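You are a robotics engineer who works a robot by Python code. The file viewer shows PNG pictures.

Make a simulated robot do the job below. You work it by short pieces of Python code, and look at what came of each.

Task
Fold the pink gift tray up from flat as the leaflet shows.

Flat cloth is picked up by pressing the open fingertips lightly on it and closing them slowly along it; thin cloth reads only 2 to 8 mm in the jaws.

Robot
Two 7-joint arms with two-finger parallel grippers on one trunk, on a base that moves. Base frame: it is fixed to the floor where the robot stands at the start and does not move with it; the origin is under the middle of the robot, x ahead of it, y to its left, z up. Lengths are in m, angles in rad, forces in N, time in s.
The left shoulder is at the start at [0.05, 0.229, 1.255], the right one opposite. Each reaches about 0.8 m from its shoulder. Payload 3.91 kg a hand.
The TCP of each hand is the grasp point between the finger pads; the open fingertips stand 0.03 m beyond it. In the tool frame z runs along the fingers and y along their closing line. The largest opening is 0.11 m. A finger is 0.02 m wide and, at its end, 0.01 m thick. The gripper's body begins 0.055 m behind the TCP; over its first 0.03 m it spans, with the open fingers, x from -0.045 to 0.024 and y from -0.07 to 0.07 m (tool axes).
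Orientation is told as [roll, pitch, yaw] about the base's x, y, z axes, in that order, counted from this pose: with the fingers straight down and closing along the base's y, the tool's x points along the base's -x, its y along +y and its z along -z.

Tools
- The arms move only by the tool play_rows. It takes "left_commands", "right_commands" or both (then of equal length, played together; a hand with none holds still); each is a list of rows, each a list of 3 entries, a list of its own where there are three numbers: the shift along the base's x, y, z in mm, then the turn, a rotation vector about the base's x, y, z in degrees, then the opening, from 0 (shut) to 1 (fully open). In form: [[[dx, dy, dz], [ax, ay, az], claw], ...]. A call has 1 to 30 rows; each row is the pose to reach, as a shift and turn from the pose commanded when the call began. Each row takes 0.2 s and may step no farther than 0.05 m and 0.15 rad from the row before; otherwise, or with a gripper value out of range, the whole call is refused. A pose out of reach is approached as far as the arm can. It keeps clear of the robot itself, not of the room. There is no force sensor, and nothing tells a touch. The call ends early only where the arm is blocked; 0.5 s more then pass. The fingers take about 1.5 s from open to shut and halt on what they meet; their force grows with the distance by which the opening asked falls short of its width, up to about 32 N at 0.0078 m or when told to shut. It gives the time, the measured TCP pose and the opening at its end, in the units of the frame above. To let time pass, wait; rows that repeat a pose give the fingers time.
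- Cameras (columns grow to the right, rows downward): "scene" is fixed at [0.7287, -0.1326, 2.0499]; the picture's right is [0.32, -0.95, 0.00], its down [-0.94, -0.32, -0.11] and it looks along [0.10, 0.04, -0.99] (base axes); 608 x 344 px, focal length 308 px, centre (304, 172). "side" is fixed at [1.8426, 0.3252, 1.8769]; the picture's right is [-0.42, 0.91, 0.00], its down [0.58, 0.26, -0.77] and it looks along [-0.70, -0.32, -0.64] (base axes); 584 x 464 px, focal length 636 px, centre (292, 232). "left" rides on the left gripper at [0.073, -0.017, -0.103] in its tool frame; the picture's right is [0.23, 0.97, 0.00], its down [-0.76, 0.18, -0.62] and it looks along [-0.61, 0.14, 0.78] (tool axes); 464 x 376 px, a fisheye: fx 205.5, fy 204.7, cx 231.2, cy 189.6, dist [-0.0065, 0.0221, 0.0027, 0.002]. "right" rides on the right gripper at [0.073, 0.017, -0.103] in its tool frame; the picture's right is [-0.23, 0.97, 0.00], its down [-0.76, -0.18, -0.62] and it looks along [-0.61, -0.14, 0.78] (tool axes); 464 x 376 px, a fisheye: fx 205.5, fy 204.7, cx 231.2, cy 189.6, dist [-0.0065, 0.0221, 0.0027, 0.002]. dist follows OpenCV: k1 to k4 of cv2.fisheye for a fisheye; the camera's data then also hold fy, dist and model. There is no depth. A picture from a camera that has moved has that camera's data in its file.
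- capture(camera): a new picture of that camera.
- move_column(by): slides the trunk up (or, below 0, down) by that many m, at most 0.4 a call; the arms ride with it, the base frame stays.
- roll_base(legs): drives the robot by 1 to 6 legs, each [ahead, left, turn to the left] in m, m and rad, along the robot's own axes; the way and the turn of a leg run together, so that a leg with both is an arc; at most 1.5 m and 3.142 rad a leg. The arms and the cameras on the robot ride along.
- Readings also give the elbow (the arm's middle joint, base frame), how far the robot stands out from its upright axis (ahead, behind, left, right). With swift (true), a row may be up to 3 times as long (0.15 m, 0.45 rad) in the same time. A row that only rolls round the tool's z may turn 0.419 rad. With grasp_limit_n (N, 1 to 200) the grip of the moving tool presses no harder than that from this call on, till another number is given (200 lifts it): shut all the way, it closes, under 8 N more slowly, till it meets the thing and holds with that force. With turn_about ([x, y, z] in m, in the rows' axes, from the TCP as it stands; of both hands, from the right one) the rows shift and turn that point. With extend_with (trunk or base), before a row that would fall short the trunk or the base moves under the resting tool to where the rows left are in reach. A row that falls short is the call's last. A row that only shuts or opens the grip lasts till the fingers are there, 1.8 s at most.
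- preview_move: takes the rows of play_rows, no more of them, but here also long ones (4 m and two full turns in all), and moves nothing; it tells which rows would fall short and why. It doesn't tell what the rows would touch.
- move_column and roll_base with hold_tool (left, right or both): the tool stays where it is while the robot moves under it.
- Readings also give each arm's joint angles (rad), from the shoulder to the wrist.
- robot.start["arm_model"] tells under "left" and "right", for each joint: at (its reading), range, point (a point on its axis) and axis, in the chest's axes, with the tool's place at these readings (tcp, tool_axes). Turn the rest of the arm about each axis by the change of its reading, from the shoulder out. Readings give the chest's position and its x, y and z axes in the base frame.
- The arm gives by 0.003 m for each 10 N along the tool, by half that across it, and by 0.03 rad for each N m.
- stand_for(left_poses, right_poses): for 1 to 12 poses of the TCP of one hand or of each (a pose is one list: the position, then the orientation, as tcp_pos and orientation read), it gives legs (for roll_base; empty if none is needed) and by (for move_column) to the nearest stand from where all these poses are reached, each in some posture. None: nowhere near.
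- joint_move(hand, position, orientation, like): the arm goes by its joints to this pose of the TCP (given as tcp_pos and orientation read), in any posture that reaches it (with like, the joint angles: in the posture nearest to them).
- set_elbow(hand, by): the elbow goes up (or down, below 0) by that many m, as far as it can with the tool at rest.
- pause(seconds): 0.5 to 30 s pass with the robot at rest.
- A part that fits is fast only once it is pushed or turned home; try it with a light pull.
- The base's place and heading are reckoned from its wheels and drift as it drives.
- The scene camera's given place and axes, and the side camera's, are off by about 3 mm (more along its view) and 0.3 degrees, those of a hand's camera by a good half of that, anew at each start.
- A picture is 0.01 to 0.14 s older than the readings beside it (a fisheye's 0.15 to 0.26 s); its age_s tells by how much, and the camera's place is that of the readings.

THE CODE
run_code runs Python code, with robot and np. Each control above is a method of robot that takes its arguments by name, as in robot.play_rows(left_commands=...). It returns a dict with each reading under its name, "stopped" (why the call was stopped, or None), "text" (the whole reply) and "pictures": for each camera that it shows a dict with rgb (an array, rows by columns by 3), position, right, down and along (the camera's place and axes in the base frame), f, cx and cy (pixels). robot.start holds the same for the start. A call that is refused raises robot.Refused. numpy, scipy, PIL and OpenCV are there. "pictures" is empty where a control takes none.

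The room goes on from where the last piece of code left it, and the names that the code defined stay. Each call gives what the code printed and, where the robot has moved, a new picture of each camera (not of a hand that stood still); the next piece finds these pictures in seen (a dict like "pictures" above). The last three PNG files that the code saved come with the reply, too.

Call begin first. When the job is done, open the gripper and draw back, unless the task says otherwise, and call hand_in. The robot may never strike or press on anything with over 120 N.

Request:
begin()

```text
The code runs in /workdir/runs/start0.
t: 0.0
left_tcp_pos: [0.4865, 0.1398, 1.1794]
left_orientation: [0.0, 0.0, -0.001]
left_grip_width: 0.11
left_joint angles: [1.887, 0.571, -1.656, 1.567, -1.306, 1.658, -2.143]
left_elbow: [0.3117, 0.3805, 1.3387]
right_tcp_pos: [0.3158, -0.1555, 1.194]
right_orientation: [0.001, 0.0, 0.0]
right_grip_width: 0.11
right_joint angles: [1.525, 0.74, -1.019, 2.229, -1.26, 1.998, -1.595]
right_elbow: [0.2899, -0.4252, 1.2553]
trunk travel left (down, up): [-0.475, 0.028]
robot x, y, heading: [0.0009, -0.0013, -0.002]
stands out: [0.534, 0.295, 0.443, 0.495]
chest position: [0.0001, 0.0008, 1.2553]
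chest axes: [[1.0, 0.0, 0.0], [0.0, 1.0, 0.0], [0.0, 0.0, 1.0]]
at 0 s; pictures: scene, right, left, side
```

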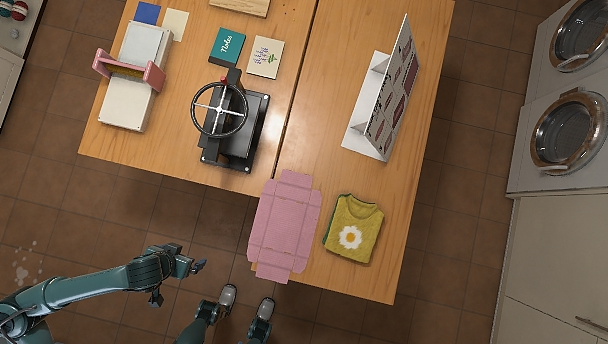

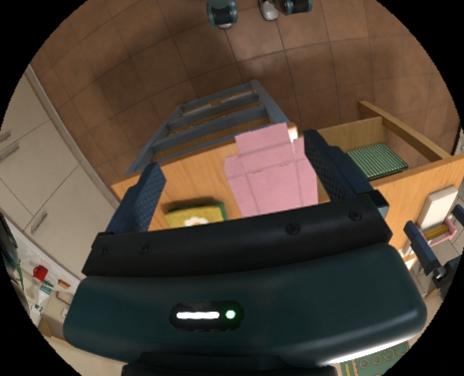

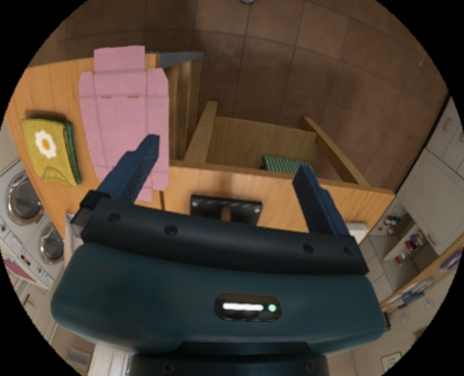

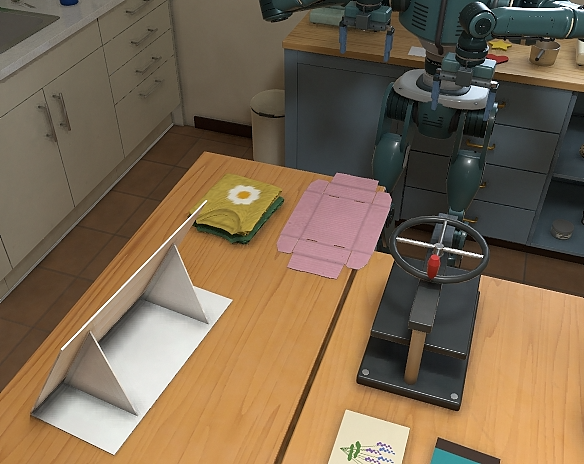

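```python
from PIL import Image
import cv2, json
P=robot.start['pictures']
print(robot.start.keys())
for k,v in P.items():
    print(k,{a:(b if a!='rgb' else b.shape) for a,b in v.items()})
def crop(p,box,s,name):
    im=Image.fromarray(p['rgb']).crop(box)
    im=im.resize((int(im.width*s),int(im.height*s)),Image.LANCZOS); im.save(name)
crop(P['scene'],(230,150,410,310),6,'a.png')
crop(P['scene'],(320,0,460,180),6,'b.png')
crop(P['side'],(260,160,410,290),7,'c.png')
print(robot.start['arm_model'])
```

```text
dict_keys(['stopped', 'text', 't', 'left_tcp_pos', 'left_orientation', 'left_grip_width', 'left_joint angles', 'left_elbow', 'right_tcp_pos', 'right_orientation', 'right_grip_width', 'right_joint angles', 'right_elbow', 'trunk travel left (down, up)', 'robot x, y, heading', 'stands out', 'chest position', 'chest axes', 'pictures', 'arm_model'])
scene {'position': array([ 0.7287, -0.1326,  2.0499]), 'right': array([ 0.3235, -0.9462,  0.    ]), 'down': array([-0.9404, -0.3215, -0.111 ]), 'along': array([ 0.105 ,  0.0359, -0.9938]), 'f': 307.6, 'cx': 304.0, 'cy': 172.0, 'age_s': 0.108, 'rgb': (344, 608, 3)}
right {'position': array([ 0.2432, -0.1399,  1.2982]), 'right': array([ 0.228 ,  0.9736, -0.001 ]), 'down': array([ 0.7617, -0.1776,  0.6231]), 'along': array([ 0.6066, -0.1428, -0.7822]), 'f': 205.5, 'cx': 231.2, 'cy': 189.6, 'fy': 204.7, 'dist': array([-0.0065,  0.0221,  0.0027,  0.002 ]), 'model': 'fisheye', 'age_s': 0.156, 'rgb': (376, 464, 3)}
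left {'position': array([0.4142, 0.1231, 1.282 ]), 'right': array([-2.286e-01,  9.735e-01,  4.000e-04]), 'down': array([0.7613, 0.1784, 0.6234]), 'along': array([ 0.6069,  0.1429, -0.7818]), 'f': 205.5, 'cx': 231.2, 'cy': 189.6, 'fy': 204.7, 'dist': array([-0.0065,  0.0221,  0.0027,  0.002 ]), 'model': 'fisheye', 'age_s': 0.198, 'rgb': (376, 464, 3)}
side {'position': array([1.8426, 0.3252, 1.8769]), 'right': array([-0.4162,  0.9093,  0.    ]), 'down': array([ 0.5785,  0.2648, -0.7715]), 'along': array([-0.7015, -0.3211, -0.6362]), 'f': 636.4, 'cx': 292.0, 'cy': 232.0, 'age_s': 0.127, 'rgb': (464, 584, 3)}
{'left': {'at': [1.88635, 0.57002, -1.65562, 1.56713, -1.3062, 1.65789, -2.14379], 'range': [[-1.15192, 2.96706], [-0.40143, 2.56563], [-2.56563, 2.56563], [0.03491, 2.51327], [-2.86234, 2.86234], [-2.00713, 2.00713], [-3.00197, 3.00197]], 'point': [[0.05, 0.1646, 0.0], [0.05, 0.229, 0.0], [0.1244, 0.2792, 0.0243], [0.3088, 0.3795, 0.0827], [0.3767, 0.3101, 0.0963], [0.487, 0.1393, 0.1141], [0.487, 0.1393, 0.0591]], 'axis': [[0.0, -1.0, 0.0], [-0.3103, 0.0, 0.9506], [-0.8003, -0.5397, -0.2612], [0.2657, 0.0713, -0.9614], [-0.5405, 0.8368, -0.0873], [0.84, 0.5426, 0.0004], [-0.0005, 0.0001, 1.0]], 'slides': [False, False, False, False, False, False, False], 'tcp': [0.4871, 0.1393, -0.0759], 'tool_axes': [[-1.0, -0.0005, -0.0005], [-0.0005, 1.0, -0.0001], [0.0005, -0.0001, -1.0]]}, 'right': {'at': [1.52542, 0.73967, -1.01857, 2.22791, -1.26083, 1.99875, -1.59488], 'range': [[-1.15192, 2.96706], [-0.40143, 2.56563], [-2.56563, 2.56563], [0.03491, 2.51327], [-2.86234, 2.86234], [-2.00713, 2.00713], [-3.00197, 3.00197]], 'point': [[0.05, -0.1646, 0.0], [0.05, -0.229, 0.0], [0.1186, -0.2917, -0.0031], [0.2907, -0.4254, -0.0004], [0.3118, -0.341, 0.0449], [0.3162, -0.1555, 0.1296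], [0.3163, -0.1555, 0.0746]], 'axis': [[0.0, -1.0, 0.0], [-0.0453, 0.0, -0.999], [0.7379, -0.674, -0.0335], [-0.3146, -0.3875, 0.8665], [0.0219, 0.9097, 0.4147], [-0.9997, 0.0241, -0.0001], [0.0001, -0.0003, -1.0]], 'slides': [False, False, False, False, False, False, False], 'tcp': [0.3163, -0.1555, -0.0604], 'tool_axes': [[-1.0, 0.0, -0.0001], [0.0, 1.0, -0.0003], [0.0001, -0.0003, -1.0]]}}
at 0 s; pictures: a.png, b.png, c.png
```

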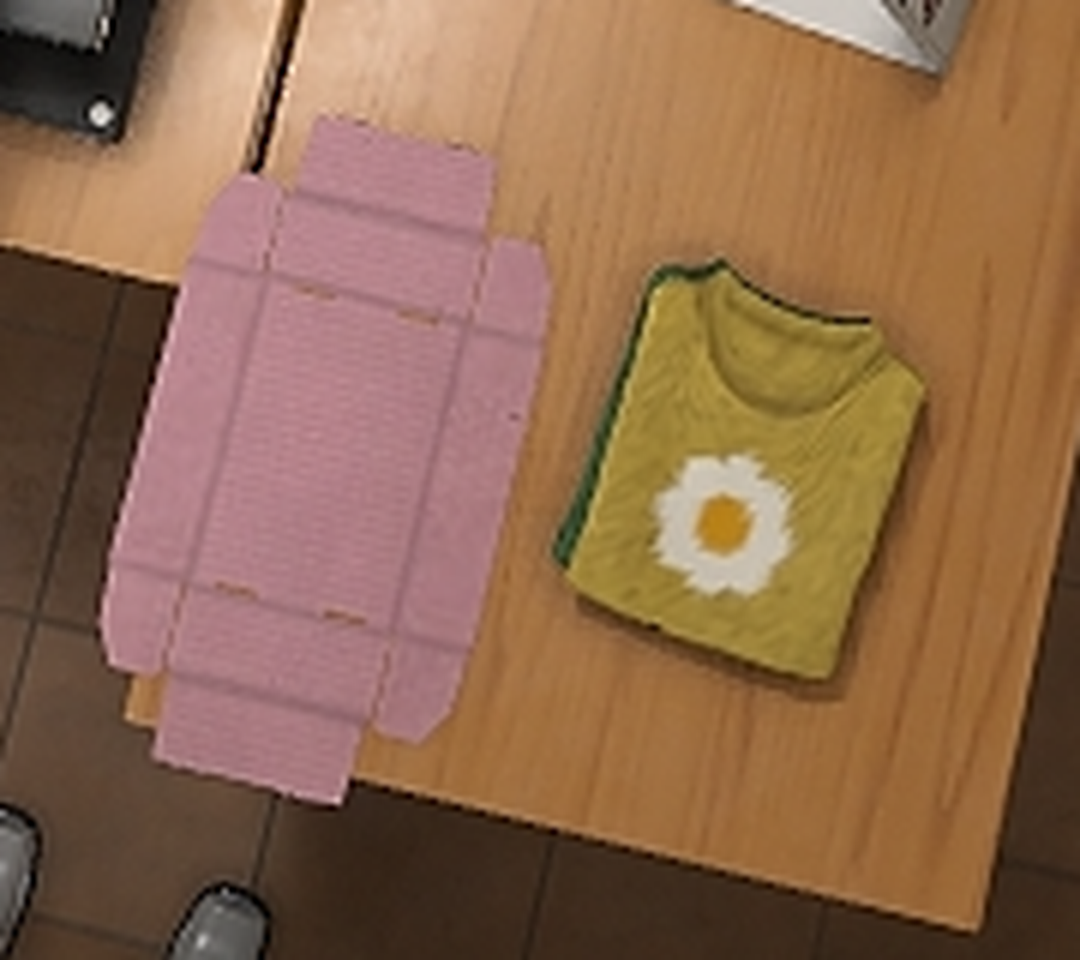

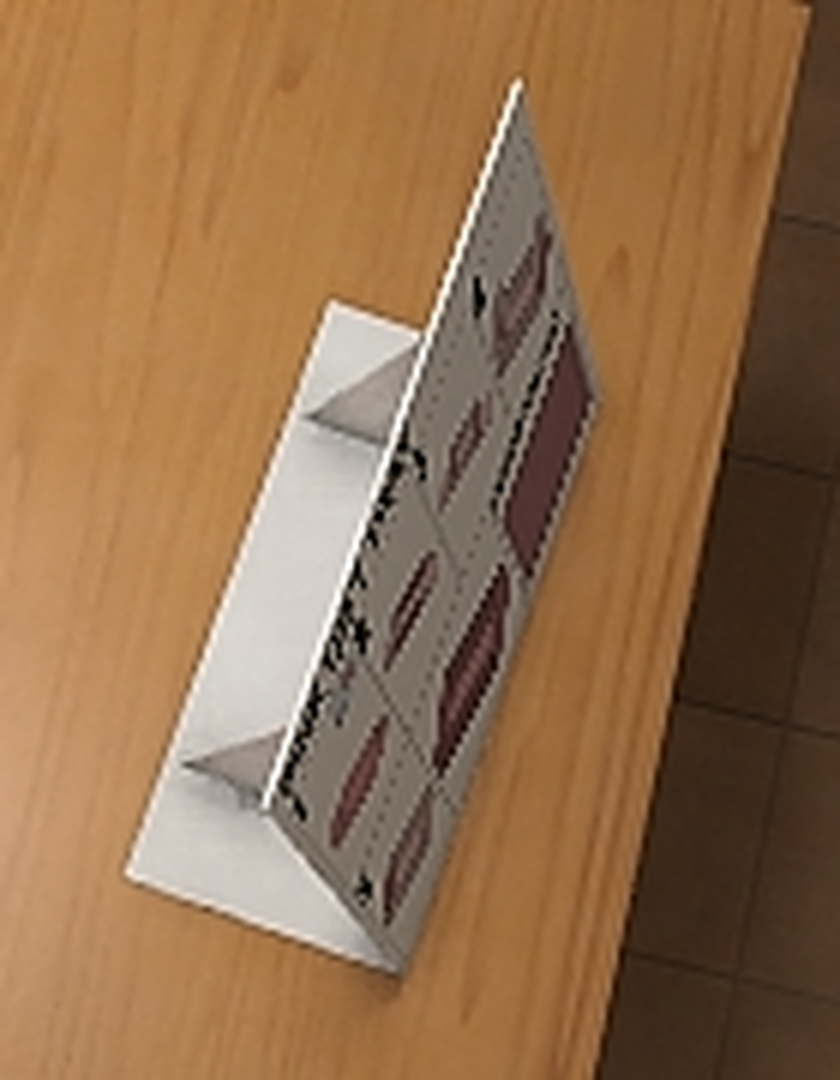

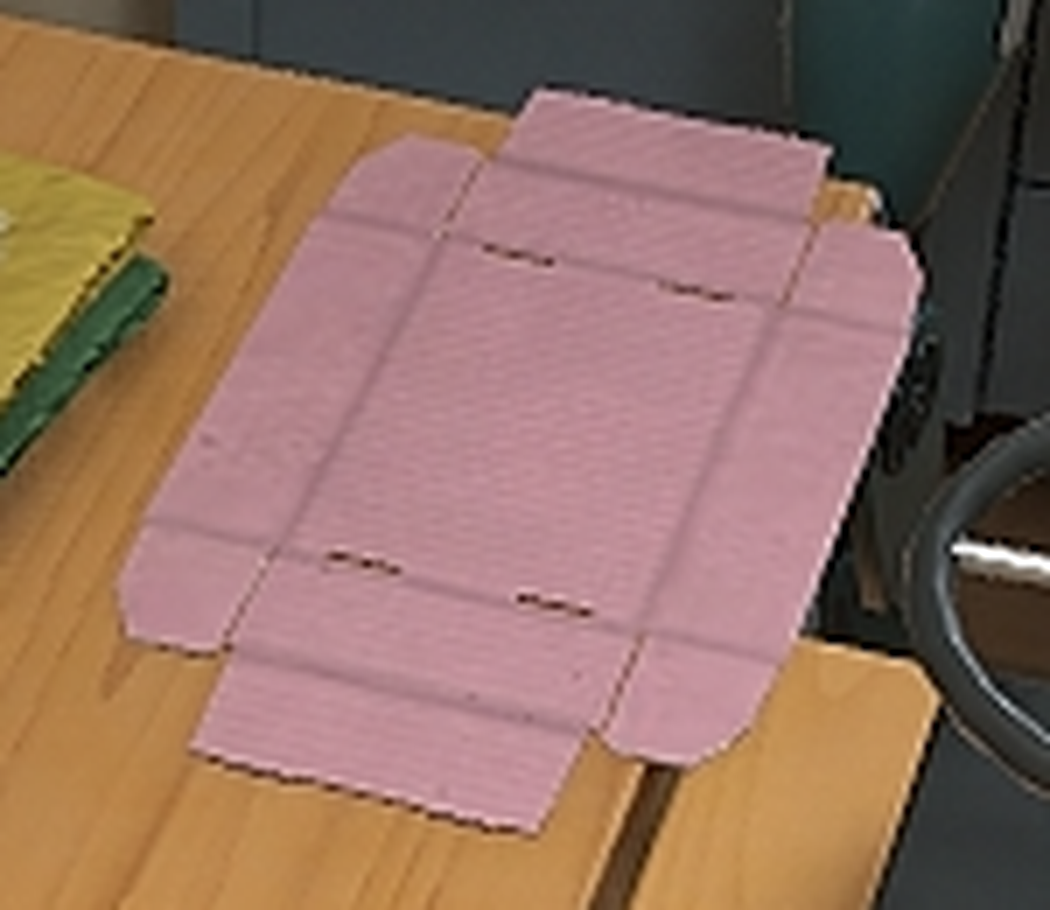

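```python
from scipy.spatial.transform import Rotation as Rot
np.set_printoptions(precision=4,suppress=True)
def ray(p,u,v):
    if p.get('model')=='fisheye':
        x=(u-p['cx'])/p['f']; y=(v-p['cy'])/p['fy']; td=np.hypot(x,y); k=p['dist']; th=td
        for _ in range(20):
            th=td/(1+k[0]*th**2+k[1]*th**4+k[2]*th**6+k[3]*th**8)
        s=np.sin(th)/max(td,1e-9); d=np.array([x*s,y*s,np.cos(th)])
    else:
        d=np.array([(u-p['cx'])/p['f'],(v-p['cy'])/p['f'],1.])
    d=d[0]*p['right']+d[1]*p['down']+d[2]*p['along']
    return np.array(p['position']),d/np.linalg.norm(d)
def proj(p,X):
    X=np.atleast_2d(X)-p['position']; c=np.stack([X@p['right'],X@p['down'],X@p['along']],-1)
    if p.get('model')=='fisheye':
        r=np.hypot(c[...,0],c[...,1]); th=np.arctan2(r,c[...,2]); k=p['dist']
        td=th*(1+k[0]*th**2+k[1]*th**4+k[2]*th**6+k[3]*th**8); s=td/np.maximum(r,1e-9)
        return np.stack([p['cx']+p['f']*c[...,0]*s,p['cy']+p['fy']*c[...,1]*s],-1)
    return np.stack([p['cx']+p['f']*c[...,0]/c[...,2],p['cy']+p['f']*c[...,1]/c[...,2]],-1)
def onz(p,u,v,z):
    o,d=ray(p,u,v); return o+d*(z-o[2])/d[2]
def tri(*obs):
    A=np.zeros((3,3));b=np.zeros(3);R=[]
    for p,u,v in obs:
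        o,d=ray(p,u,v);M=np.eye(3)-np.outer(d,d);A+=M;b+=M@o;R.append((o,M))
    X=np.linalg.solve(A,b);return X,[round(float(np.linalg.norm(M@(X-o))),4) for o,M in R]
sa=lambda x,y:(P['scene'],230+x/6-.5,150+y/6-.5)
sb=lambda x,y:(P['scene'],320+x/6-.5,0+y/6-.5)
sc=lambda x,y:(P['side'],260+x/7-.5,160+y/7-.5)
pairs={'far tip L':((318,116),(537,832)),'far tip R':((497,155),(190,750)),'near tip L':((153,759),(832,148)),'near tip R':((341,805),(536,90)),
'base FL':((268,277),(640,630)),'base FR':((470,325),(277,550)),'base NL':((188,581),(782,305)),'base NR':((393,633),(443,236)),'corner':((125,719),(872,188))}
for k,(a,c) in pairs.items(): print(k,*tri(sa(*a),sc(*c)))
print('tablecorner',tri(sa(980,932),(P['side'],206,152)))
print('leaf top near',tri(sb(267,805),(P['side'],206,200)))
print('leaf top far',tri(sb(520,78),(P['side'],62,349)))
print('leaf base near back',tri(sb(125,873),(P['side'],233,299)))
print('leaf base far back',tri(sb(332,300),(P['side'],114,454)))
print('leaf base far front',tri(sb(603,400),(P['side'],31,414)))
print('wheel',tri((P['scene'],219,110),(P['side'],439,246)))
```

```text
far tip L [ 0.8407 -0.0144  0.8723] [0.0073, 0.0073]
far tip R [ 0.8543 -0.132   0.8743] [0.0081, 0.0081]
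near tip L [ 0.4301 -0.0512  0.8729] [0.0081, 0.0081]
near tip R [ 0.4421 -0.1707  0.8733] [0.0087, 0.0087]
base FL [ 0.733  -0.0188  0.8729] [0.0076, 0.0076]
base FR [ 0.7459 -0.1498  0.872 ] [0.0072, 0.0072]
base NL [ 0.5386 -0.0349  0.8747] [0.0076, 0.0076]
base NR [ 0.5501 -0.1668  0.8736] [0.0082, 0.0082]
corner [ 0.4474 -0.0276  0.872 ] [0.0093, 0.0093]
tablecorner (array([ 0.4942, -0.5654,  0.8646]), [0.0049, 0.0049])
leaf top near (array([ 0.9991, -0.2399,  1.1305]), [0.0059, 0.0059])
leaf top far (array([ 1.4168, -0.2452,  1.1332]), [0.0037, 0.0037])
leaf base near back (array([ 1.0008, -0.1953,  0.8759]), [0.0064, 0.0064])
leaf base far back (array([ 1.417 , -0.2039,  0.8752]), [0.0052, 0.0052])
leaf base far front (array([ 1.4119, -0.3967,  0.8693]), [0.0047, 0.0047])
wheel (array([0.9272, 0.2084, 1.1185]), [0.0062, 0.0062])
at 0 s; pictures: none, as the robot has not moved
```

```python
S=P['scene']
for n,(u,v,z) in dict(footL=(229,286,.05),footR=(268,299,.05),wash=(507,195,0),wash2=(535,30,0),cab=(490,340,0),tabNR=(393,305,.873),tabFR=(455,1,.873),tabNL=(251,270,.873),tabFL=(318,0,.873),t2NL=(78,153,.873),t2NR=(258,197,.873),shirt1=(323,243,.88),shirt2=(368,263,.88),shirt3=(384,215,.88),shirt4=(339,194,.88),press1=(200,161,.88),press2=(250,173,.88),press3=(270,95,.88)).items():
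    print(n,onz(S,u,v,z))
crop(P['side'],(250,0,584,260),3.5,'a.png')
crop(P['right'],(0,0,464,376),2.5,'b.png')
crop(P['left'],(0,0,464,376),2.5,'c.png')
```

```text
footL [0.1057 0.1523 0.05  ]
footR [ 0.111  -0.1059  0.05  ]
wash [ 1.2364 -1.3857  0.    ]
wash2 [ 2.4296 -1.2771  0.    ]
cab [ 0.3146 -1.5165  0.    ]
tabNR [ 0.4937 -0.5584  0.873 ]
tabFR [ 1.7219 -0.4481  0.873 ]
tabNL [ 0.4424 -0.0222  0.873 ]
tabFL [1.5441 0.0854 0.873 ]
t2NL [0.6397 0.7629 0.873 ]
t2NR [0.7055 0.0449 0.873 ]
shirt1 [ 0.623  -0.2436  0.88  ]
shirt2 [ 0.608  -0.4244  0.88  ]
shirt3 [ 0.7956 -0.4283  0.88  ]
shirt4 [ 0.8158 -0.2433  0.88  ]
press1 [0.7633 0.3015 0.88  ]
press2 [0.7818 0.1039 0.88  ]
press3 [1.0976 0.135  0.88  ]
at 0 s; pictures: a.png, b.png, c.png
```

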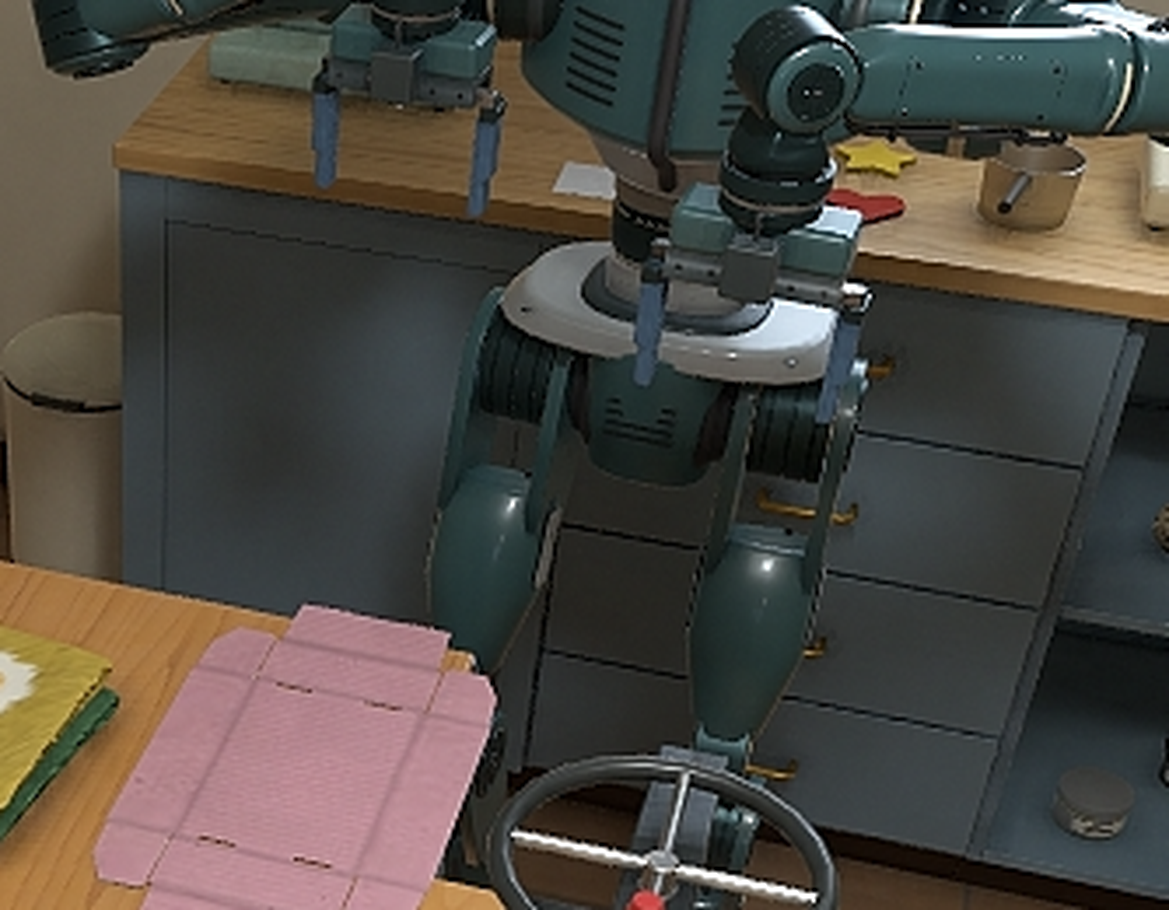

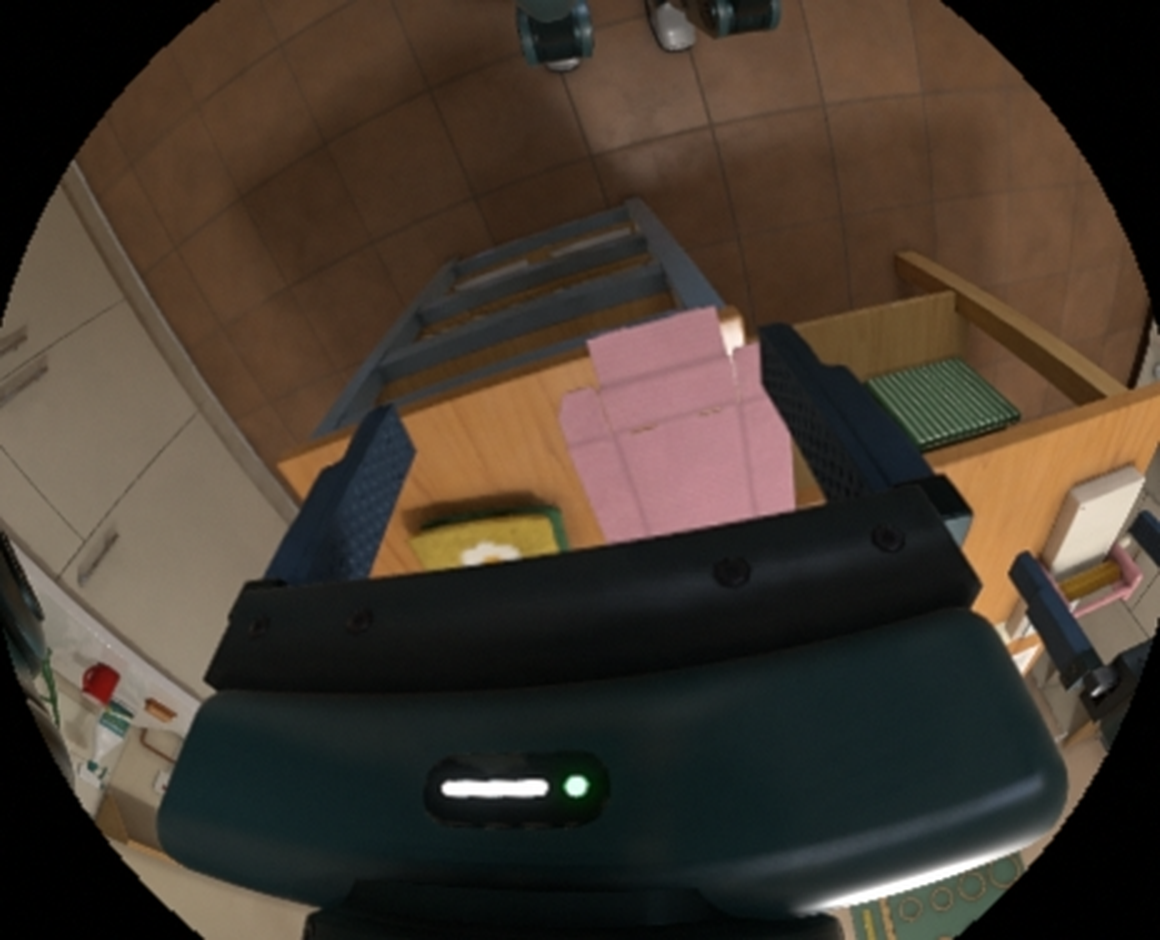

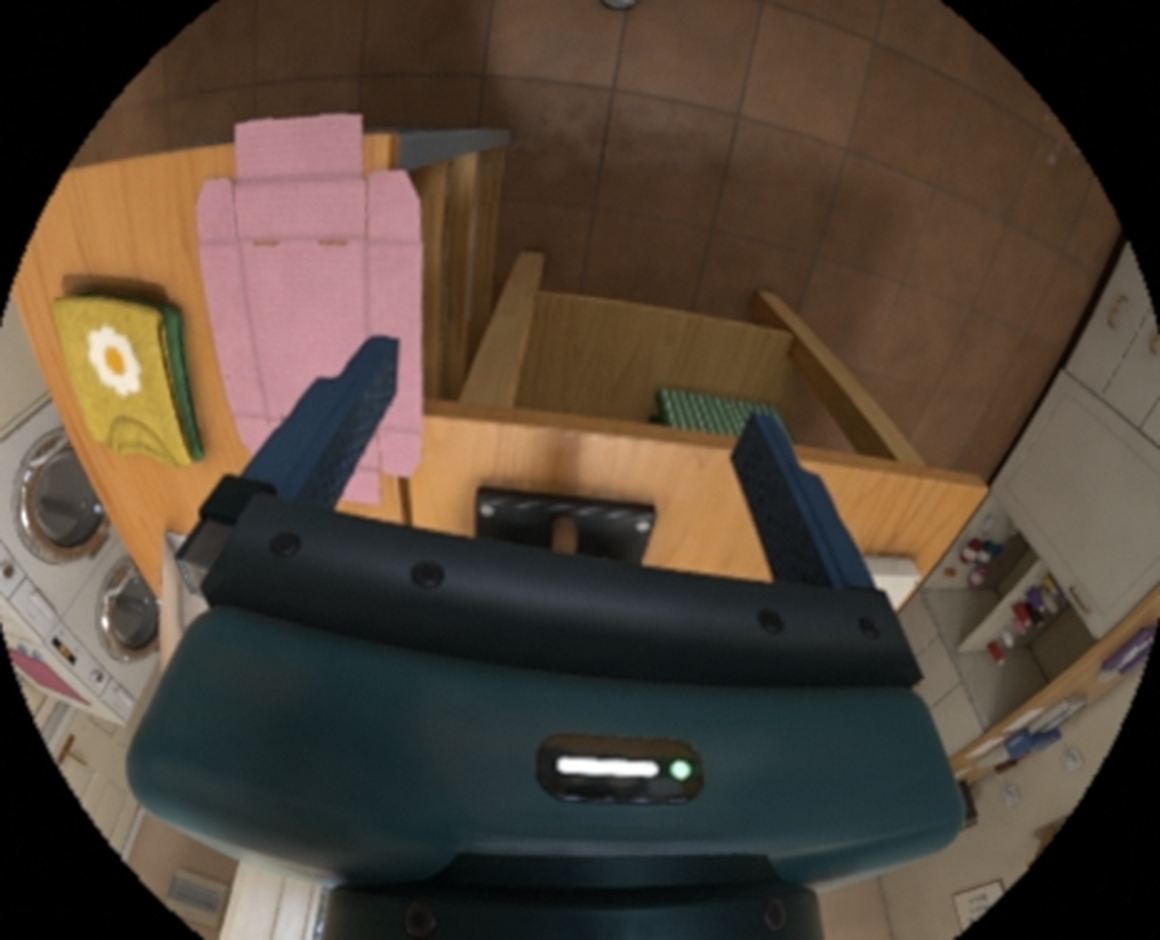

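```python
import time
R0=np.diag([-1.,1,-1])
def Rof(o): return Rot.from_euler('xyz',o).as_matrix()@R0
def oof(R): return Rot.from_matrix(R@R0.T).as_euler('xyz')
last=dict(robot.start)
def show(r,keys=('t','left_tcp_pos','left_orientation','left_grip_width','right_tcp_pos','right_orientation','right_grip_width','robot x, y, heading','stopped')):
    print({k:r.get(k) for k in keys})
r=robot.roll_base(legs=[[0,-0.88,0]])
print(r['text'])
```

```text
t: 7.8
left_tcp_pos: [0.4717, -0.7556, 1.1796]
left_orientation: [-0.001, 0.002, -0.024]
left_grip_width: 0.11
left_joint angles: [1.887, 0.571, -1.656, 1.567, -1.306, 1.658, -2.143]
left_elbow: [0.2989, -0.5115, 1.3395]
right_tcp_pos: [0.293, -1.0463, 1.1954]
right_orientation: [0.0, 0.0, -0.024]
right_grip_width: 0.11
right_joint angles: [1.525, 0.74, -1.019, 2.229, -1.26, 1.998, -1.595]
right_elbow: [0.2608, -1.316, 1.2561]
trunk travel left (down, up): [-0.475, 0.028]
robot x, y, heading: [-0.0184, -0.8847, -0.023]
stands out: [0.534, 0.295, 0.443, 0.495]
chest position: [-0.0188, -0.8833, 1.2542]
chest axes: [[0.9997, -0.0249, 0.0], [0.0249, 0.9997, 0.0002], [0.0, -0.0002, 1.0]]
at 8 s; pictures: scene, right, left, side
```

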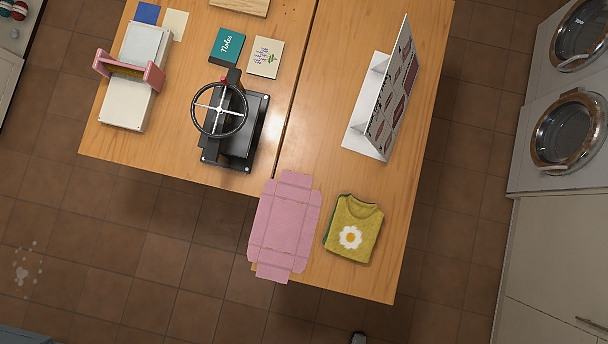

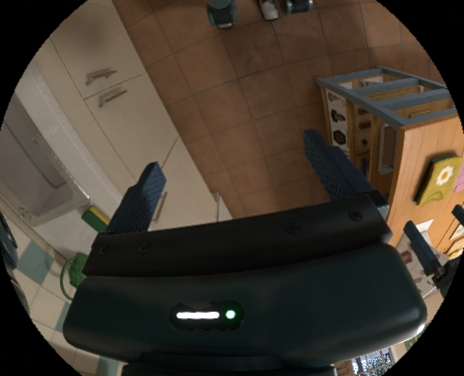

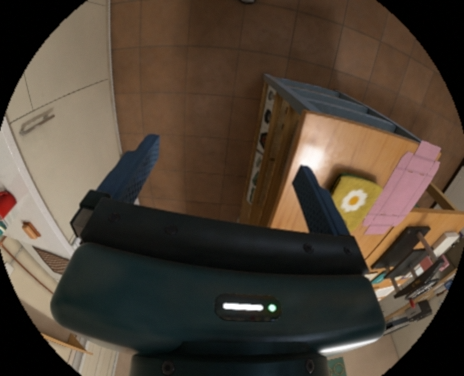

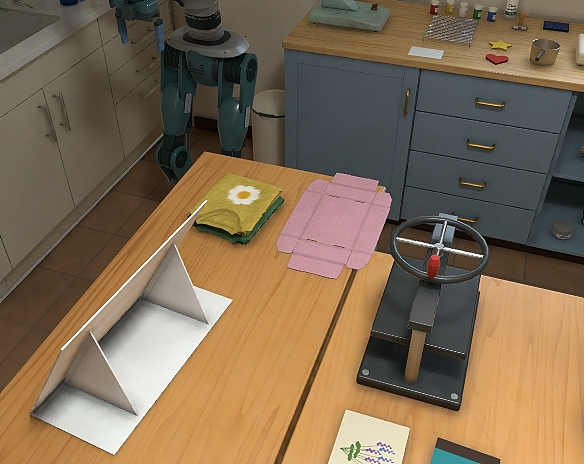

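```python
r=robot.roll_base(legs=[[0.62,0.03,0.08]])
show(r); last=r
```

```text
{'t': 15.7, 'left_tcp_pos': [1.0471, -0.6698, 1.1787], 'left_orientation': [0.001, 0.001, 0.07], 'left_grip_width': 0.11, 'right_tcp_pos': [0.8974, -0.9763, 1.1949], 'right_orientation': [0.001, 0.001, 0.069], 'right_grip_width': 0.11, 'robot x, y, heading': [0.5768, -0.8412, 0.067], 'stopped': "stopped in leg 1: the robot was blocked (the scanner: something stands in the base's way); the commanded pose is now the measured one"}
at 16 s; pictures: scene, right, left, side
```

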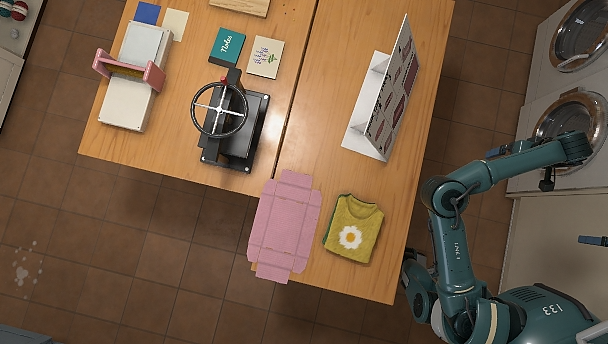

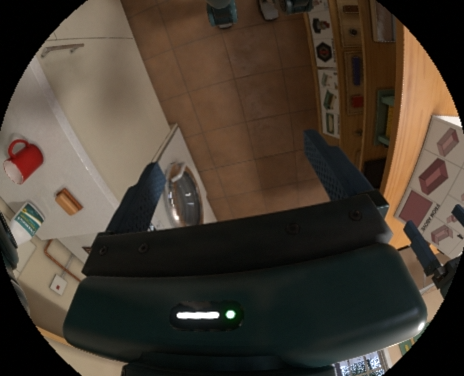

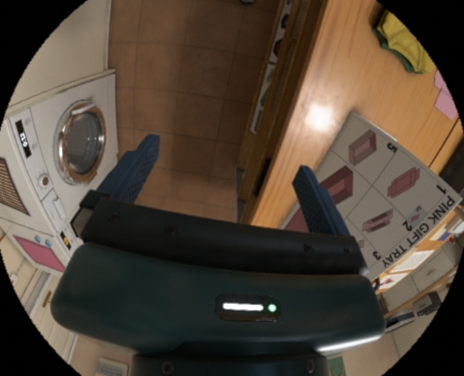

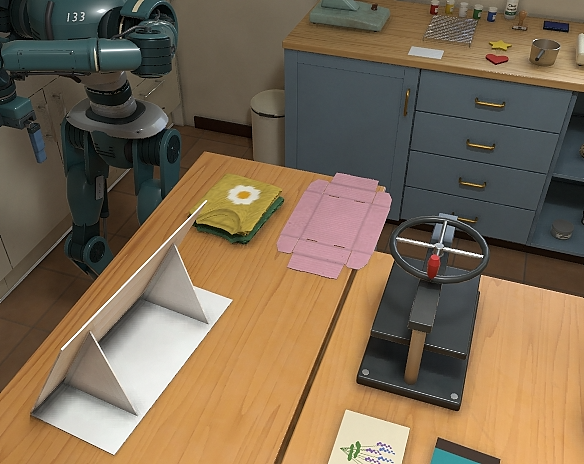

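```python
last=r
cmd={}
def sync(r=None,hands=('left','right')):
    r=r or last
    for h in hands:
        g=cmd[h][2] if h in cmd else 1.0
        cmd[h]=[np.array(r[h+'_tcp_pos'],float),Rof(r[h+'_orientation']),g]
sync()
def interp(a,b,n):
    rv=Rot.from_matrix(b[1]@a[1].T).as_rotvec()
    return [[a[0]+(b[0]-a[0])*t,Rot.from_rotvec(rv*t).as_matrix()@a[1],b[2]] for t in np.arange(1,n+1)/n]
def nsteps(a,b,v,w):
    return max(1,int(np.ceil(max(np.linalg.norm(b[0]-a[0])/v,Rot.from_matrix(b[1]@a[1].T).magnitude()/w)-1e-9)))
def rows(h,poses):
    p0,Q0,_=cmd[h]
    return [[((p-p0)*1000).tolist(),np.degrees(Rot.from_matrix(Q@Q0.T).as_rotvec()).tolist(),float(g)] for p,Q,g in poses]
def play(L=None,R=None,quiet=False,**kw):
    global last
    n=len(L or R)
    for i in range(0,n,30):
        a={}
        if L: a['left_commands']=rows('left',L[i:i+30])
        if R: a['right_commands']=rows('right',R[i:i+30])
        r=robot.play_rows(**a,**kw); last=r
        if L: cmd['left']=list(L[i:i+30][-1])
        if R: cmd['right']=list(R[i:i+30][-1])
        if r['stopped']:
            print('STOPPED',r['stopped']); sync(r,[h for h,x in (('left',L),('right',R)) if x]); break
    if not quiet:
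        for h,x in (('left',L),('right',R)):
            if x: print(h,r[h+'_tcp_pos'],r[h+'_orientation'],'w',r[h+'_grip_width'],'err mm',np.round((np.array(r[h+'_tcp_pos'])-cmd[h][0])*1000,1),'deg',np.round(np.degrees(Rot.from_matrix(Rof(r[h+'_orientation'])@cmd[h][1].T).as_rotvec()),1),'t',r['t'])
    return r
def tgt(h,p=None,Q=None,g=None,d=None):
    c=cmd[h]; p=c[0] if p is None else np.array(p,float)
    if d is not None: p=p+np.array(d)
    return [p,c[1] if Q is None else Q,c[2] if g is None else g]
def go(h,p=None,Q=None,g=None,d=None,v=0.035,w=0.12,**kw):
    b=tgt(h,p,Q,g,d); ps=interp(cmd[h],b,nsteps(cmd[h],b,v,w))
    return play(L=ps,**kw) if h=='left' else play(R=ps,**kw)
def prev(h,p=None,Q=None,g=None,d=None):
    b=tgt(h,p,Q,g,d); ps=interp(cmd[h],b,min(30,nsteps(cmd[h],b,.04,.14)))
    r=robot.preview_move(**{h+'_commands':rows(h,ps)}); print(r['text']); return r
def frame(z,xh):
    z=np.array(z,float);z/=np.linalg.norm(z);x=np.array(xh,float);x-=z*(x@z);x/=np.linalg.norm(x)
    return np.stack([x,np.cross(z,x),z],1)
Q=frame([.35,.75,-.6],[0,0,-1])
prev('left',[1.15,-.54,1.17],Q)
```

```text
every row is in reach
at 16 s; pictures: scene, side
```

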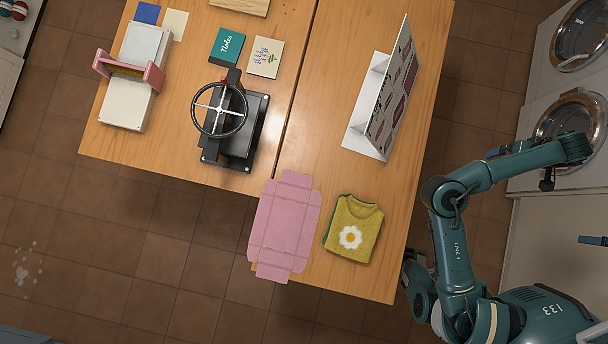

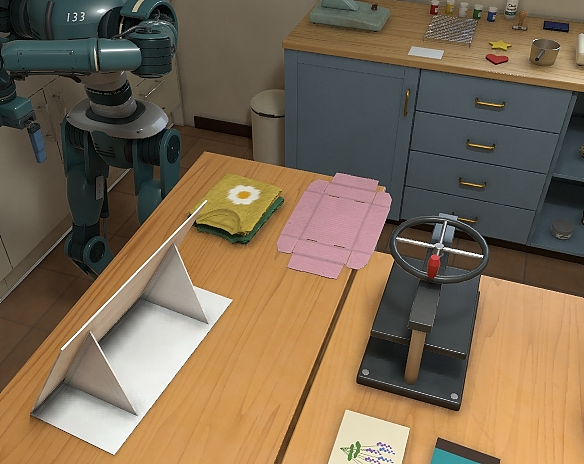

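```python
go('left',[1.15,-.54,1.17],Q)
def cap(c): 
    r=robot.capture(camera=c); return r['pictures'][c]
def rect(p,o,ex,ey,w,h,s,name=None):
    # plane patch: origin o, axes ex (right), ey (down), size w,h m, s px/m
    u,v=np.meshgrid(np.arange(int(w*s))/s,np.arange(int(h*s))/s)
    X=np.array(o)+u[...,None]*np.array(ex)+v[...,None]*np.array(ey)
    uv=proj(p,X.reshape(-1,3)).reshape(*u.shape,2).astype(np.float32)
    im=cv2.remap(p['rgb'],uv[...,0],uv[...,1],cv2.INTER_CUBIC)
    if name: Image.fromarray(im).save(name)
    return im
time.sleep(.4)
p=cap('left')
ey=np.array([0,-.15,-.26]);ey/=np.linalg.norm(ey)
rect(p,np.array([.95,-.24,1.13])-ey*.04,[1,0,0],ey,.52,.38,2200,'a.png');
```

```text
left [1.15, -0.5405, 1.1693] [0.0, -0.945, 1.132] w 0.11 err mm [ 0.  -0.5 -0.7] deg [ 0.1 -0.  -0.1] t 18.6
at 19 s; pictures: scene, left, side, a.png
```

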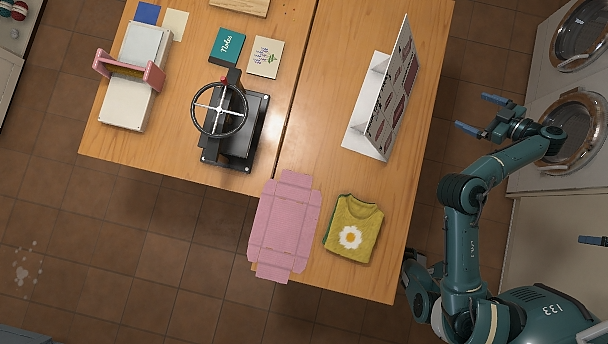

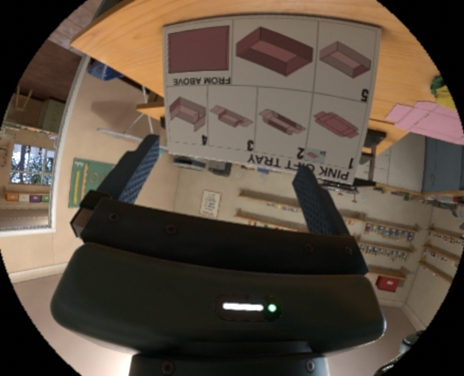

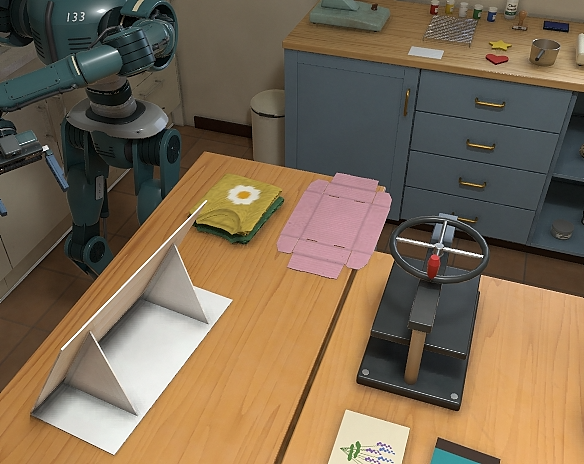

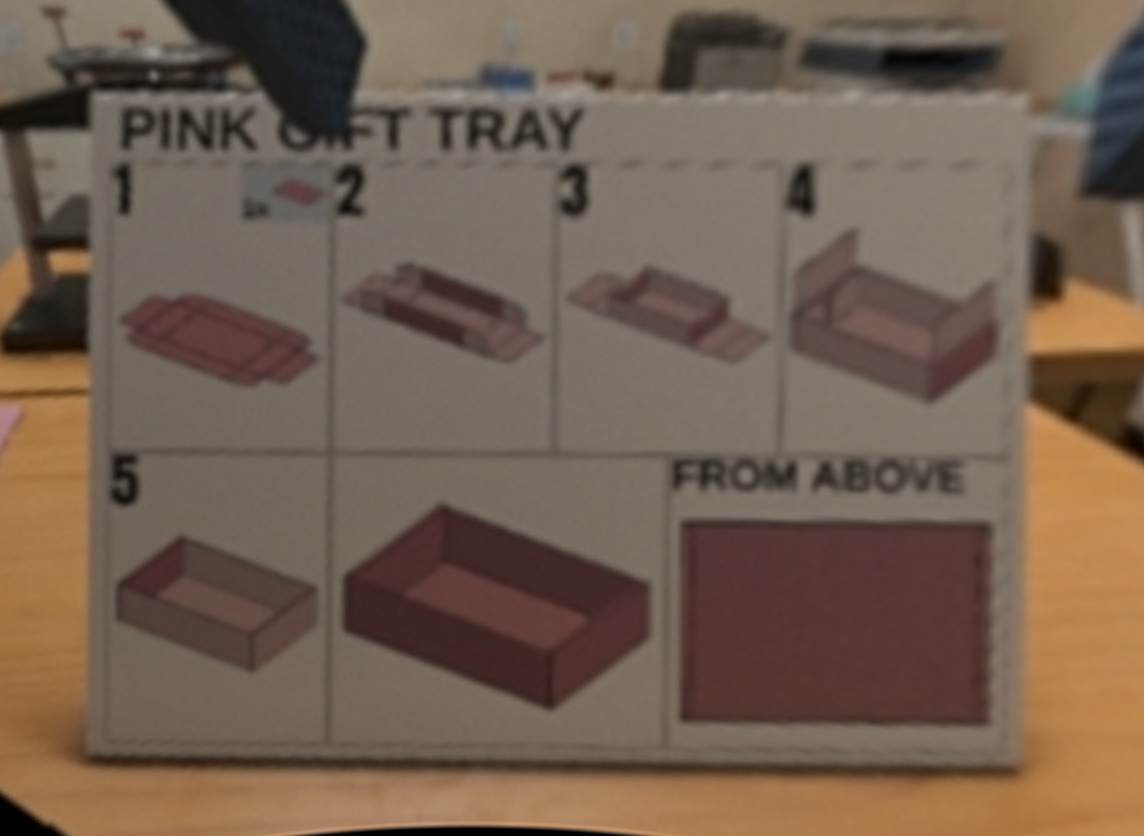

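```python
Q=frame([.2,.85,-.4],[0,0,-1])
go('left',[1.16,-.40,1.13],Q)
time.sleep(.4)
p=cap('left')
rect(p,np.array([.98,-.24,1.13])-ey*.01,[1,0,0],ey,.44,.32,2600,'a.png');
go('left',[1.26,-.40,1.13],Q)
time.sleep(.4)
p=cap('left')
rect(p,np.array([1.15,-.24,1.13])-ey*.01,[1,0,0],ey,.28,.32,3200,'b.png');
```

```text
left [1.1623, -0.4004, 1.1284] [0.006, -1.142, 1.334] w 0.11 err mm [ 2.3 -0.4 -1.6] deg [ 0.1  0.1 -0. ] t 20.1
left [1.2552, -0.4016, 1.1297] [0.006, -1.138, 1.332] w 0.11 err mm [-4.8 -1.6 -0.3] deg [-0.1  0.2 -0.1] t 21.5
at 21 s; pictures: scene, left, side, a.png, b.png
```

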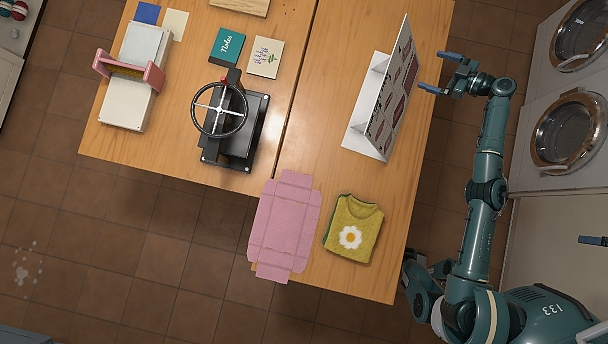

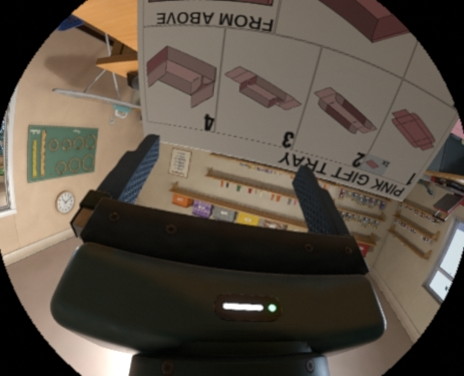

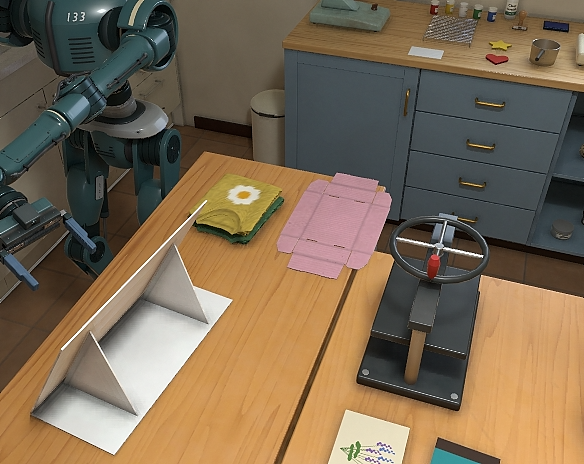

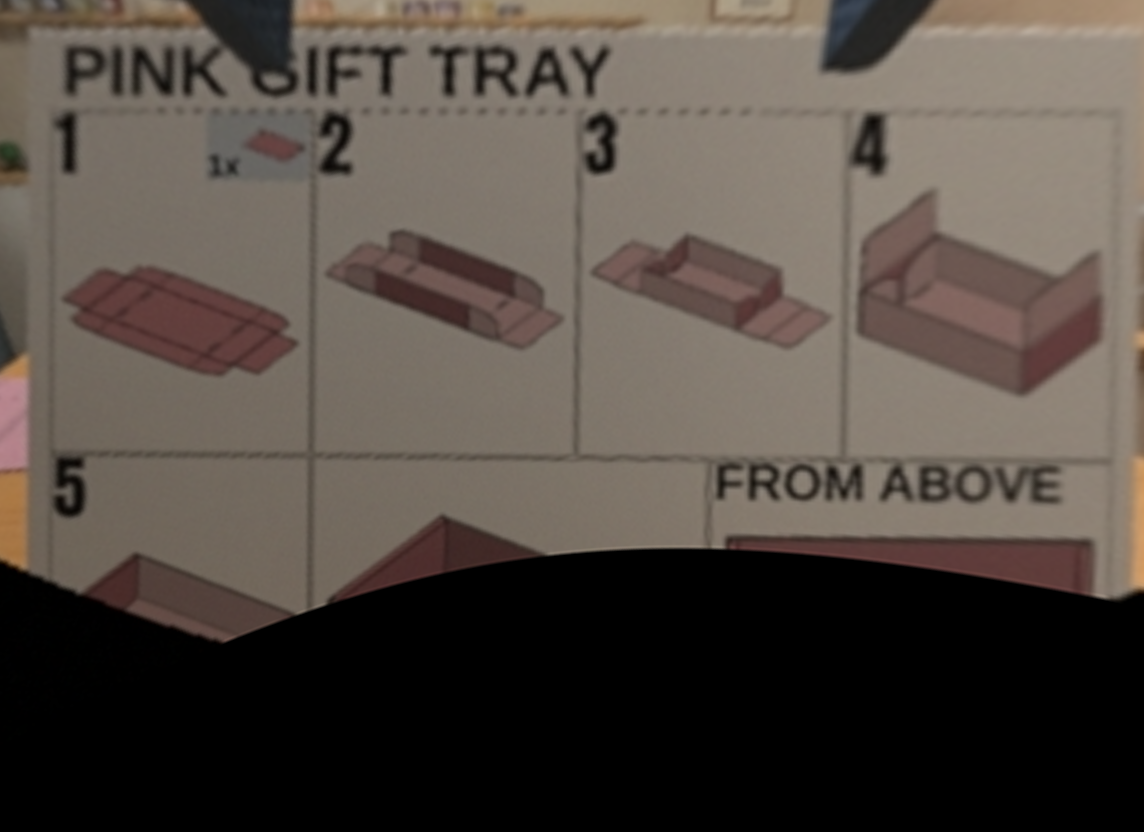

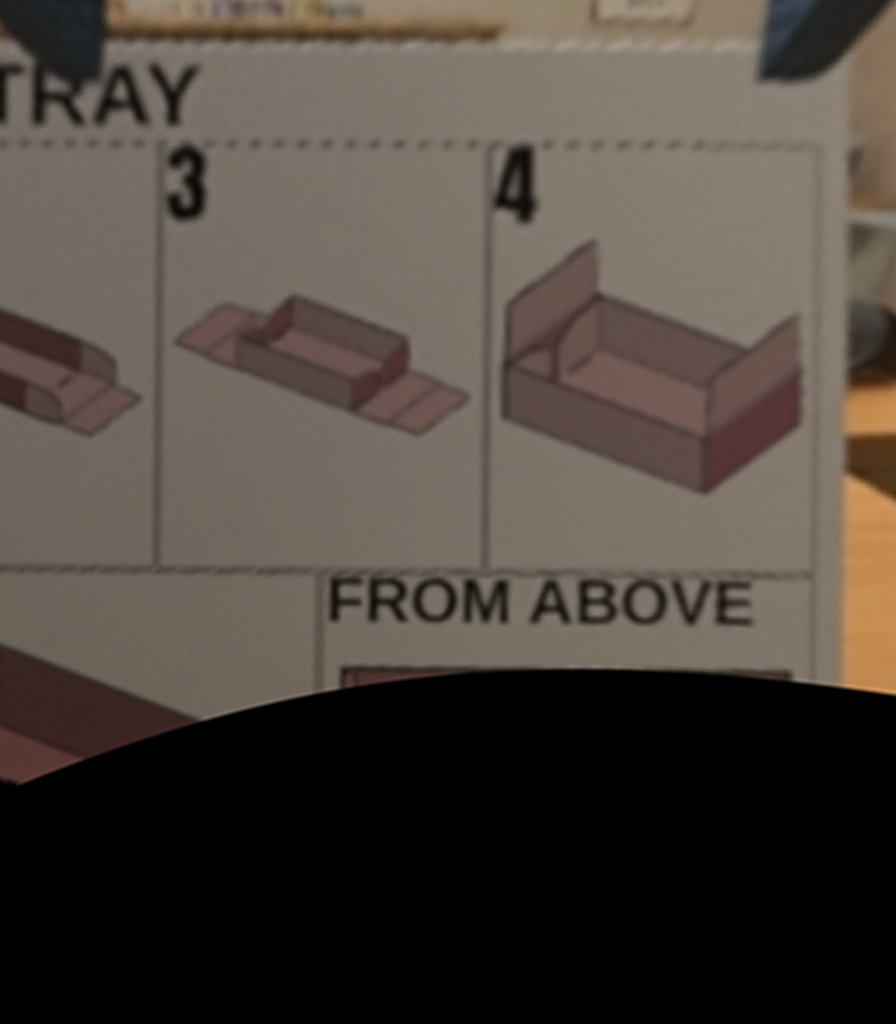

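```python
go('left',[1.15,-.54,1.18],frame([.35,.75,-.6],[0,0,-1]))
go('left',[1.0,-.66,1.19],Rof([0,0,0.07]))
r=robot.roll_base(legs=[[-0.58,-0.02,-0.067]]); show(r); last=r
r=robot.roll_base(legs=[[0,0.78,0]]); show(r); last=r; sync()
```

```text
left [1.1396, -0.5399, 1.1797] [-0.003, -0.946, 1.133] w 0.11 err mm [-10.4   0.1  -0.3] deg [ 0.1 -0.2 -0.2] t 23.7
left [0.9912, -0.6605, 1.1902] [-0.002, -0.005, 0.07] w 0.11 err mm [-8.8 -0.5  0.2] deg [-0.1 -0.3 -0. ] t 26.4
{'t': 29.8, 'left_tcp_pos': [0.417, -0.7269, 1.1909], 'left_orientation': [-0.004, -0.004, 0.016], 'left_grip_width': 0.11, 'right_tcp_pos': [0.3072, -1.0363, 1.1941], 'right_orientation': [0.002, 0.0, 0.017], 'right_grip_width': 0.11, 'robot x, y, heading': [-0.0102, -0.8875, 0.016], 'stopped': None}
{'t': 37.1, 'left_tcp_pos': [0.4177, 0.0851, 1.1912], 'left_orientation': [-0.003, -0.005, 0.0], 'left_grip_width': 0.11, 'right_tcp_pos': [0.3026, -0.2238, 1.1959], 'right_orientation': [0.0, 0.001, -0.002], 'right_grip_width': 0.11, 'robot x, y, heading': [-0.0125, -0.0674, -0.001], 'stopped': None}
at 37 s; pictures: scene, right, left, side
```

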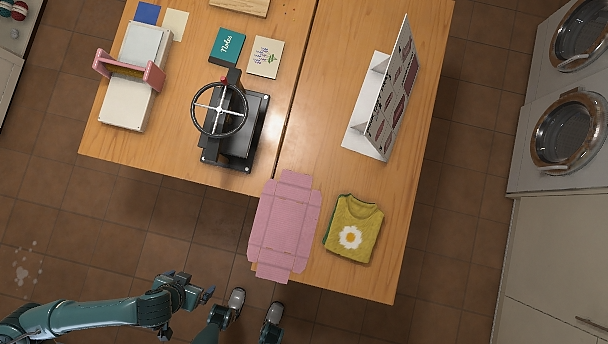

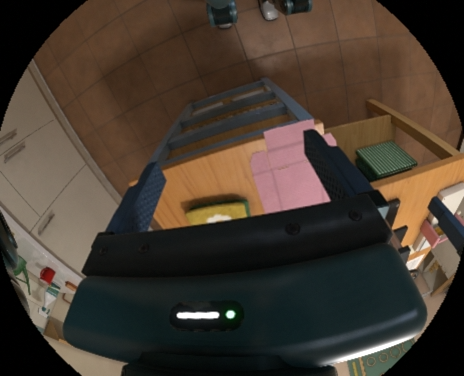

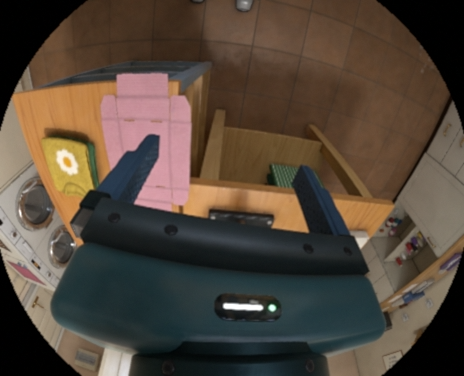

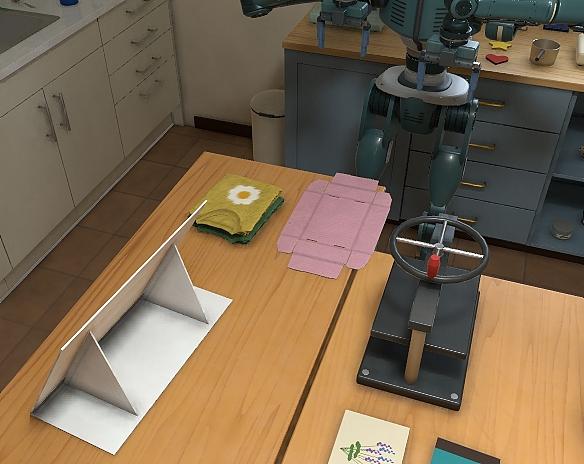

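```python
r=robot.roll_base(legs=[[0.12,0.03,0.085]]); show(r); last=r; sync()
print(r['text'])
```

```text
{'t': 38.7, 'left_tcp_pos': [0.5252, 0.1557, 1.1902], 'left_orientation': [-0.004, -0.003, 0.085], 'left_grip_width': 0.11, 'right_tcp_pos': [0.4361, -0.1612, 1.1945], 'right_orientation': [-0.001, 0.0, 0.085], 'right_grip_width': 0.11, 'robot x, y, heading': [0.1059, -0.036, 0.086], 'stopped': None}
t: 38.7
left_tcp_pos: [0.5252, 0.1557, 1.1902]
left_orientation: [-0.004, -0.003, 0.085]
left_grip_width: 0.11
left_joint angles: [1.976, 0.698, -1.679, 1.813, -1.237, 1.642, -2.028]
left_elbow: [0.3527, 0.4003, 1.3508]
right_tcp_pos: [0.4361, -0.1612, 1.1945]
right_orientation: [-0.001, 0.0, 0.085]
right_grip_width: 0.11
right_joint angles: [1.525, 0.74, -1.019, 2.229, -1.262, 1.998, -1.595]
right_elbow: [0.4345, -0.4328, 1.2589]
trunk travel left (down, up): [-0.475, 0.028]
robot x, y, heading: [0.1059, -0.036, 0.086]
stands out: [0.477, 0.295, 0.476, 0.495]
chest position: [0.108, -0.0326, 1.2556]
chest axes: [[0.9964, 0.0843, -0.001], [-0.0843, 0.9964, -0.0003], [0.0009, 0.0004, 1.0]]
at 39 s; pictures: scene, right, left, side
```

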